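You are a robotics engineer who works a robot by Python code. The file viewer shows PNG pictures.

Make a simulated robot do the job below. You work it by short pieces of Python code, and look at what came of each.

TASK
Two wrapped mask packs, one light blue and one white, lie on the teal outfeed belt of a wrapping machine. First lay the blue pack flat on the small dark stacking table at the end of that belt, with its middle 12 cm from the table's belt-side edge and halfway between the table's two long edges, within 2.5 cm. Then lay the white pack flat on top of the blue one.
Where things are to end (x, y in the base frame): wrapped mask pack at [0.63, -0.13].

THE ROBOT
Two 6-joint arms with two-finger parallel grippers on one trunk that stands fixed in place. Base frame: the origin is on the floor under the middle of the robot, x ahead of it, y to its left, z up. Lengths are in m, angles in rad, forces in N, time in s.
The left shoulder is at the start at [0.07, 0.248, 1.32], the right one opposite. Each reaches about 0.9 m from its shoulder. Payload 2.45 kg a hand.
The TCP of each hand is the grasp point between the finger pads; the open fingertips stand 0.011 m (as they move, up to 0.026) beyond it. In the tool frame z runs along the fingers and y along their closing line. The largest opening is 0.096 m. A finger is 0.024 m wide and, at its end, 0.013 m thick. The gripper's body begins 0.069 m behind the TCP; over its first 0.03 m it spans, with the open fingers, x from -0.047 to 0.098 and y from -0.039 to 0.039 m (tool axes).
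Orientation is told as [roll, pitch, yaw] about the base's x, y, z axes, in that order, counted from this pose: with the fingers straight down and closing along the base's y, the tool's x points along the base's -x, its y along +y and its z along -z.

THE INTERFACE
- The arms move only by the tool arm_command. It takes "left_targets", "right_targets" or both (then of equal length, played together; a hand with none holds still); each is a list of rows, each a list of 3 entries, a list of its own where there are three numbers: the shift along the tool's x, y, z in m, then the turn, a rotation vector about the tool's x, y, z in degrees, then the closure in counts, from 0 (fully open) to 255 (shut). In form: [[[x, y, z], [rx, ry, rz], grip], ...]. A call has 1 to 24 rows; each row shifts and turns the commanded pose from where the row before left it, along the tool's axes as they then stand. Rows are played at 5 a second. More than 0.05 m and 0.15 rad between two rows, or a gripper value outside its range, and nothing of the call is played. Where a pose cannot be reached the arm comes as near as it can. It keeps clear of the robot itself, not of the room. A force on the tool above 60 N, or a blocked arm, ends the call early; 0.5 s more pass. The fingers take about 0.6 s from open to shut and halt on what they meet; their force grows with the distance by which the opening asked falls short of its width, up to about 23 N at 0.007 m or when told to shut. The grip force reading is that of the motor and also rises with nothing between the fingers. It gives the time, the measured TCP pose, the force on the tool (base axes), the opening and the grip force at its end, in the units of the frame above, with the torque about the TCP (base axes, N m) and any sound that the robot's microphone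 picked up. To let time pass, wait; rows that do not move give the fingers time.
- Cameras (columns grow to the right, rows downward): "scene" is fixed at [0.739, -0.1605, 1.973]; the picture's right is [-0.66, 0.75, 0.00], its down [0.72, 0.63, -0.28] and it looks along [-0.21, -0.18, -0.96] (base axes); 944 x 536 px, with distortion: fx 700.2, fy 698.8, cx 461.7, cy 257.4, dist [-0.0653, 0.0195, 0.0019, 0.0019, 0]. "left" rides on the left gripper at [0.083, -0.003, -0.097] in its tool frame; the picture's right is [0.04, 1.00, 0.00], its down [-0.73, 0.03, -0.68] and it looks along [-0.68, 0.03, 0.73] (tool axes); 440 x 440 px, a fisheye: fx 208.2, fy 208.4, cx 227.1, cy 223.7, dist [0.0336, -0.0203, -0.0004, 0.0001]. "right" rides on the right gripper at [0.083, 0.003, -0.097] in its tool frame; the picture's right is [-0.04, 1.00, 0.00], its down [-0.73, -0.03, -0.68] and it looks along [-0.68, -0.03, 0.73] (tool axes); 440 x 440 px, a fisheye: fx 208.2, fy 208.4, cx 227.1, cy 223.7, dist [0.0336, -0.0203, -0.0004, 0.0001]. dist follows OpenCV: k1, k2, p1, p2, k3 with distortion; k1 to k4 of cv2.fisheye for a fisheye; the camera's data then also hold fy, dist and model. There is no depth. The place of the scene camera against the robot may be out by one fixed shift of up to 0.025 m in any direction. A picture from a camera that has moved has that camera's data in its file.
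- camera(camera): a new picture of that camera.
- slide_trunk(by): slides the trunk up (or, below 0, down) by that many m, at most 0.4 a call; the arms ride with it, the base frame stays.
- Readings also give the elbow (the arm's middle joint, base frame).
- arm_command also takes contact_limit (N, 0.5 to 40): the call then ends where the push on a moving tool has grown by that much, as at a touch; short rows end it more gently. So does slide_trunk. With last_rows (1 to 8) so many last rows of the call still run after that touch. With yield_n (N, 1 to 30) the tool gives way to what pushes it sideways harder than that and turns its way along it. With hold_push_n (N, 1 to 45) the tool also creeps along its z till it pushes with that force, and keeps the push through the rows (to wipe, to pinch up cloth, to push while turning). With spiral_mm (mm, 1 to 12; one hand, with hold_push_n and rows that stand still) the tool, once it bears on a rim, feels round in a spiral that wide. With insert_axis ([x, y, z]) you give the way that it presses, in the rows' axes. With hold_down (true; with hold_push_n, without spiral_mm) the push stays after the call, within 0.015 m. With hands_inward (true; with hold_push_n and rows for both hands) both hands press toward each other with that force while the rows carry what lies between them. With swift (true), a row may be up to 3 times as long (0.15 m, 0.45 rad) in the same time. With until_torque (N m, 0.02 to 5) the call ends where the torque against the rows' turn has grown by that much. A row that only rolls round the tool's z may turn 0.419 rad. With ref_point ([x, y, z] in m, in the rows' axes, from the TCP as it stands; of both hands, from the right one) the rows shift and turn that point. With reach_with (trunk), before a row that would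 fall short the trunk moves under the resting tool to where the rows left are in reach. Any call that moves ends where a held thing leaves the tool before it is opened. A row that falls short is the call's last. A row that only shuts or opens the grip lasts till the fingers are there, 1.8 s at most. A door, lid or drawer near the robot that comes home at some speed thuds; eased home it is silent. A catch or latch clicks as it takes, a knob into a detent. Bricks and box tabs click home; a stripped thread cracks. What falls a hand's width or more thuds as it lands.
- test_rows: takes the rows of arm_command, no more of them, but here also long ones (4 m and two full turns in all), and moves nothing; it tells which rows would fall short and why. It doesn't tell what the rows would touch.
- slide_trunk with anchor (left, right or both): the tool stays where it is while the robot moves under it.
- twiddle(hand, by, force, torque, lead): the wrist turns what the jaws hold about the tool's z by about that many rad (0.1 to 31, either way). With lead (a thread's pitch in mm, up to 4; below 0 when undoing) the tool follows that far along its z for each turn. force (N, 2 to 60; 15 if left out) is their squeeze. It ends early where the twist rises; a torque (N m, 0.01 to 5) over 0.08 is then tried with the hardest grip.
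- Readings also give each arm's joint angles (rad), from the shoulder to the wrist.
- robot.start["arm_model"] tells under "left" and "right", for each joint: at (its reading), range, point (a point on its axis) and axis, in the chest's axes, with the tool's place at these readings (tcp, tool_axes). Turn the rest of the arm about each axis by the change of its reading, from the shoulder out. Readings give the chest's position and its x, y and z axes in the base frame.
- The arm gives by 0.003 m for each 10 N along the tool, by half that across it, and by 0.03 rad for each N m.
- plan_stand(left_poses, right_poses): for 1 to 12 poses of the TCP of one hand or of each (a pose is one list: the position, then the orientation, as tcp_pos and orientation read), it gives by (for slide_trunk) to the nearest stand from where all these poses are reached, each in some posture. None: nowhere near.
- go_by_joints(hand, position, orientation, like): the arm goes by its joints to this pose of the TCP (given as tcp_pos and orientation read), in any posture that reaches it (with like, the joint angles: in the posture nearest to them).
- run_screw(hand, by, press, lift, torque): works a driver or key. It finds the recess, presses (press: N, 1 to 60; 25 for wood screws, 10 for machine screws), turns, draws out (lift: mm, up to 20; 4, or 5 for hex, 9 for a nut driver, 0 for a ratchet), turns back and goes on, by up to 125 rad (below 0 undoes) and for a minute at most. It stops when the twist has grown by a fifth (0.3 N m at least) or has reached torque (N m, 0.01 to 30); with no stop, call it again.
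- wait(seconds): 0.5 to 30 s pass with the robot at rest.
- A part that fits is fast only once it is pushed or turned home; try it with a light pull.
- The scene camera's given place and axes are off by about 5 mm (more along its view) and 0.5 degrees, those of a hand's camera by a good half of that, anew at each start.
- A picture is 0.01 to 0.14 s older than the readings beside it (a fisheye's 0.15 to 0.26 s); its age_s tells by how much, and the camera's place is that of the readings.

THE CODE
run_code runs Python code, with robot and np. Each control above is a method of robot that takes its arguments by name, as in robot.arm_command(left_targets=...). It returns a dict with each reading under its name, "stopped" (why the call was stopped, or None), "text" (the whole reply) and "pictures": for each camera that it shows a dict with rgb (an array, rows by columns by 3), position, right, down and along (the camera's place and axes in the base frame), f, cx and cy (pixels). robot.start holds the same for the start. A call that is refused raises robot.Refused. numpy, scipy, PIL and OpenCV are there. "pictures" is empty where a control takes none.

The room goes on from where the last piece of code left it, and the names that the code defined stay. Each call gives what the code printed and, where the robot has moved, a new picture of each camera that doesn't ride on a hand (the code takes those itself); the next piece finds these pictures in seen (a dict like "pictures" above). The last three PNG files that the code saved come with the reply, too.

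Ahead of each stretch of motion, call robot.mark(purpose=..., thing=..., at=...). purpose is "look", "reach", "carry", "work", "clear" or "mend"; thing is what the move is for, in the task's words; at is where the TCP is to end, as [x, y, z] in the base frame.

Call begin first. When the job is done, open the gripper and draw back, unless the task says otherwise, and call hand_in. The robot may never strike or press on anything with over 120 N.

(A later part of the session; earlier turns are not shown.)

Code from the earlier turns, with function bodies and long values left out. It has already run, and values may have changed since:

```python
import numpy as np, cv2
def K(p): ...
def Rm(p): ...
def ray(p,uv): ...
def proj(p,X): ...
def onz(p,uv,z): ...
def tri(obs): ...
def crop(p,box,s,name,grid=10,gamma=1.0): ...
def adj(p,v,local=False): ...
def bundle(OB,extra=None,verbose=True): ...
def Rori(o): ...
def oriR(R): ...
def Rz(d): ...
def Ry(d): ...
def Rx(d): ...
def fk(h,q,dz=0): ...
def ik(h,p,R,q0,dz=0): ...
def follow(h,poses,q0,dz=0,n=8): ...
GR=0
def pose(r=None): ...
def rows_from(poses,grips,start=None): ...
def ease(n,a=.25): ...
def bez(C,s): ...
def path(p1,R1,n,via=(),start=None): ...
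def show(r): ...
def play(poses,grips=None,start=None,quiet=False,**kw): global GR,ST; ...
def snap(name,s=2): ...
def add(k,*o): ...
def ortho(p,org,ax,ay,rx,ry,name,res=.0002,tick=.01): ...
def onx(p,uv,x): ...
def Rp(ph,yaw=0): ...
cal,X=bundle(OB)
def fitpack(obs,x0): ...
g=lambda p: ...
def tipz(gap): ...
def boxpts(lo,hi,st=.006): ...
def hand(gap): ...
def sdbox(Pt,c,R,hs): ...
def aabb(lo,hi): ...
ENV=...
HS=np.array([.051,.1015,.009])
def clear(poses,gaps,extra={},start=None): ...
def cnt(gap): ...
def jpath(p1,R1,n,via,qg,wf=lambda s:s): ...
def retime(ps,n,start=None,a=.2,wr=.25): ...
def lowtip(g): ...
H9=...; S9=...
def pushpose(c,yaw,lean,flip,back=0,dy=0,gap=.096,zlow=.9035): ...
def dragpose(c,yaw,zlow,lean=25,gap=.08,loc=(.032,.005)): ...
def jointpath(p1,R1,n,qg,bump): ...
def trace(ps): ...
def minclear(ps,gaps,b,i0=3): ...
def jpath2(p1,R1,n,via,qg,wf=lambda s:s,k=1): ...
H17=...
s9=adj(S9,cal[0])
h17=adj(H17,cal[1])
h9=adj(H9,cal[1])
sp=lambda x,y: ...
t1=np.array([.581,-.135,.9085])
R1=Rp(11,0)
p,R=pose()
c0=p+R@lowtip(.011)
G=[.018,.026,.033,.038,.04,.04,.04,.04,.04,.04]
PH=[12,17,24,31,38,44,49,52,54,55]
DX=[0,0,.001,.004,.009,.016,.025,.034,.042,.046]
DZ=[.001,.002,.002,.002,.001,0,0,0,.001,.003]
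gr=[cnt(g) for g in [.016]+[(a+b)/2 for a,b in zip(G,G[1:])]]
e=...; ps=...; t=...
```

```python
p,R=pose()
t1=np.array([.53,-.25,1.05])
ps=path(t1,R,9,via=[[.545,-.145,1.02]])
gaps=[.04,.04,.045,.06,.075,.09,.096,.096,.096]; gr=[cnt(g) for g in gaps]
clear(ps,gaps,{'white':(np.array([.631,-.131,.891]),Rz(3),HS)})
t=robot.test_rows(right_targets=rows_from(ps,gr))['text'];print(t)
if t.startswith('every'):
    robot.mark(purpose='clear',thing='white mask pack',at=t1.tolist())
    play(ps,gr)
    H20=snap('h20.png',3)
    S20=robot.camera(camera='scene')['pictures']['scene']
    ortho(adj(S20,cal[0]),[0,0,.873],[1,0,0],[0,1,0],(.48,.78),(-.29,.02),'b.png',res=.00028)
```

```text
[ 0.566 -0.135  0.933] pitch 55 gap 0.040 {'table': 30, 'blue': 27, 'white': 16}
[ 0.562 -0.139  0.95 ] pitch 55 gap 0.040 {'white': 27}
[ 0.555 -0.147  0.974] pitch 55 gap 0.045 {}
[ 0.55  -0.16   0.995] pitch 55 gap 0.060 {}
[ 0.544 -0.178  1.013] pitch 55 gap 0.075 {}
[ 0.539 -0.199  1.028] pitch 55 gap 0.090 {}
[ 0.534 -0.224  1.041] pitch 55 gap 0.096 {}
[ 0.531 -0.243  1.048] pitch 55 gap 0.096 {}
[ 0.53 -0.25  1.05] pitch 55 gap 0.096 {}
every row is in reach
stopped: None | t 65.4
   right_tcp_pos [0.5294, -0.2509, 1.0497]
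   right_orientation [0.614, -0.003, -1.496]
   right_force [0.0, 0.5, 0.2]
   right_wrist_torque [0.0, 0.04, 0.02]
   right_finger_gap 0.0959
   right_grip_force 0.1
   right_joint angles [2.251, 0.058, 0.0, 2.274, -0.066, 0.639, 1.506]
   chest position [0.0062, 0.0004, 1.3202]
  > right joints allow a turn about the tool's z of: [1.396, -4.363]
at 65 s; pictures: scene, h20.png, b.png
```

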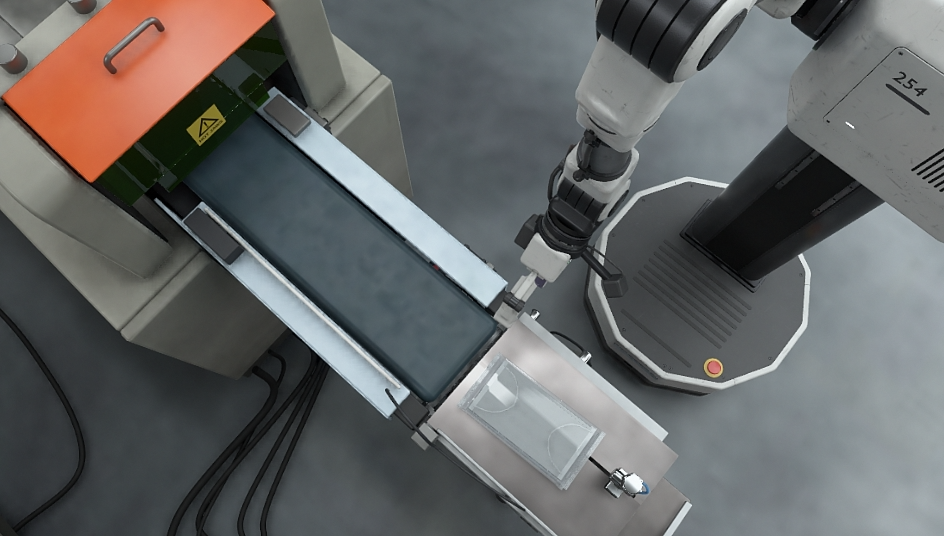

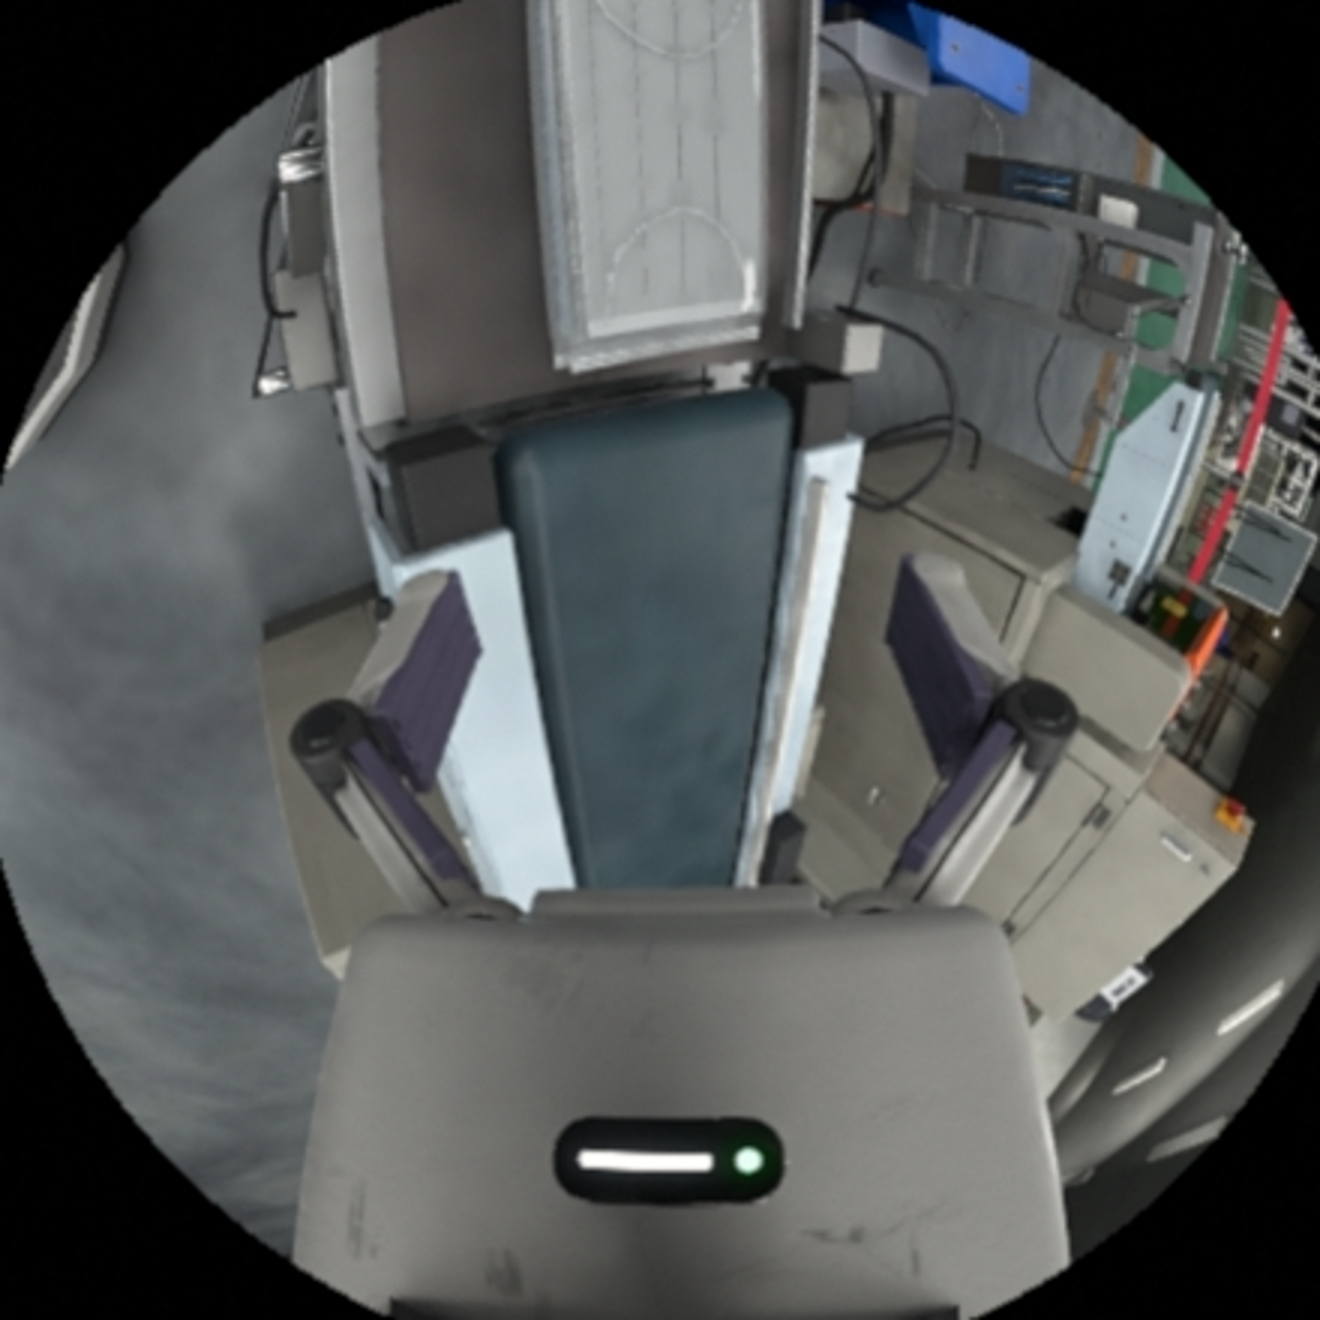

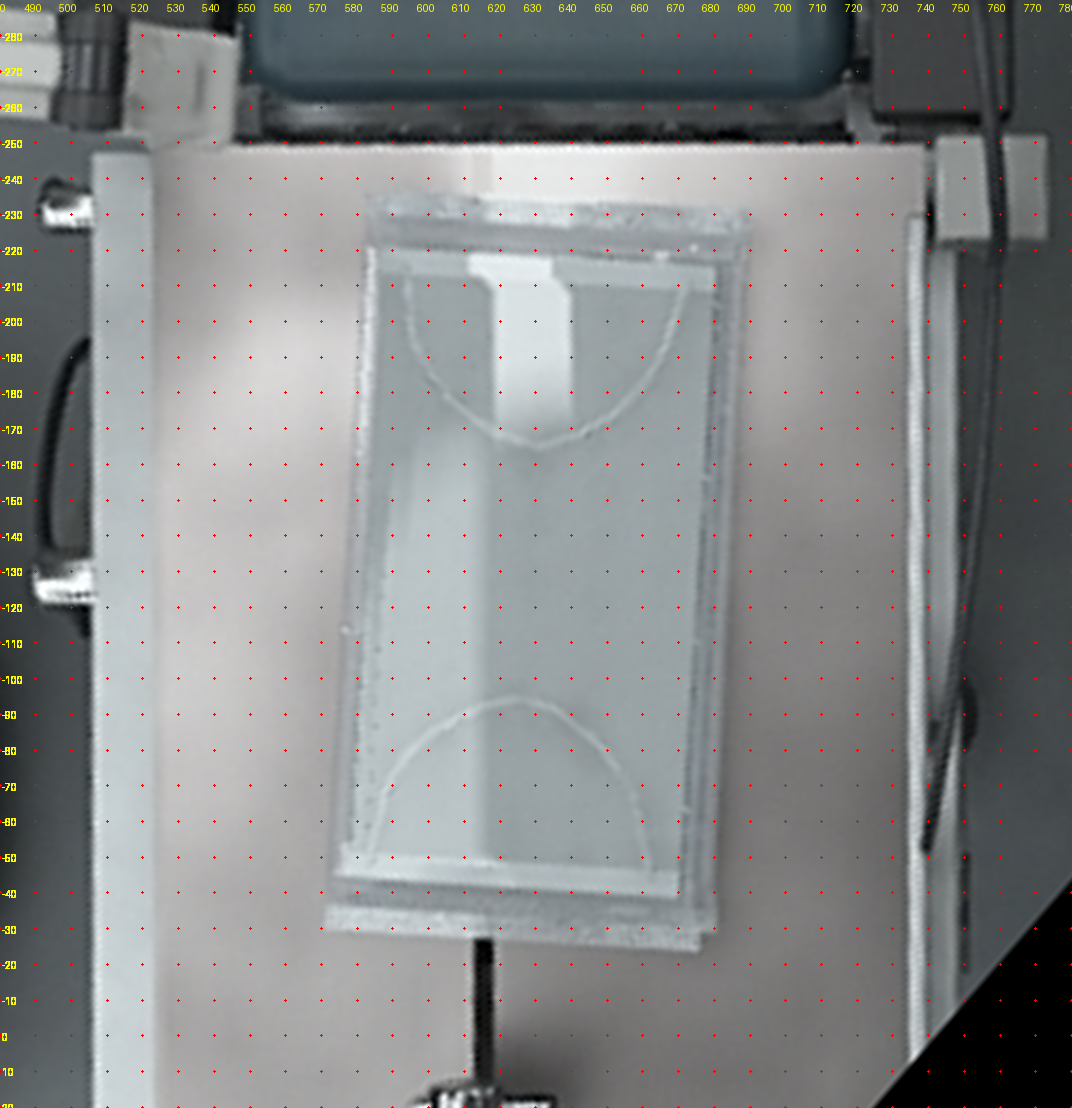

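Request:
hand_in()

```text
Handed in.
```

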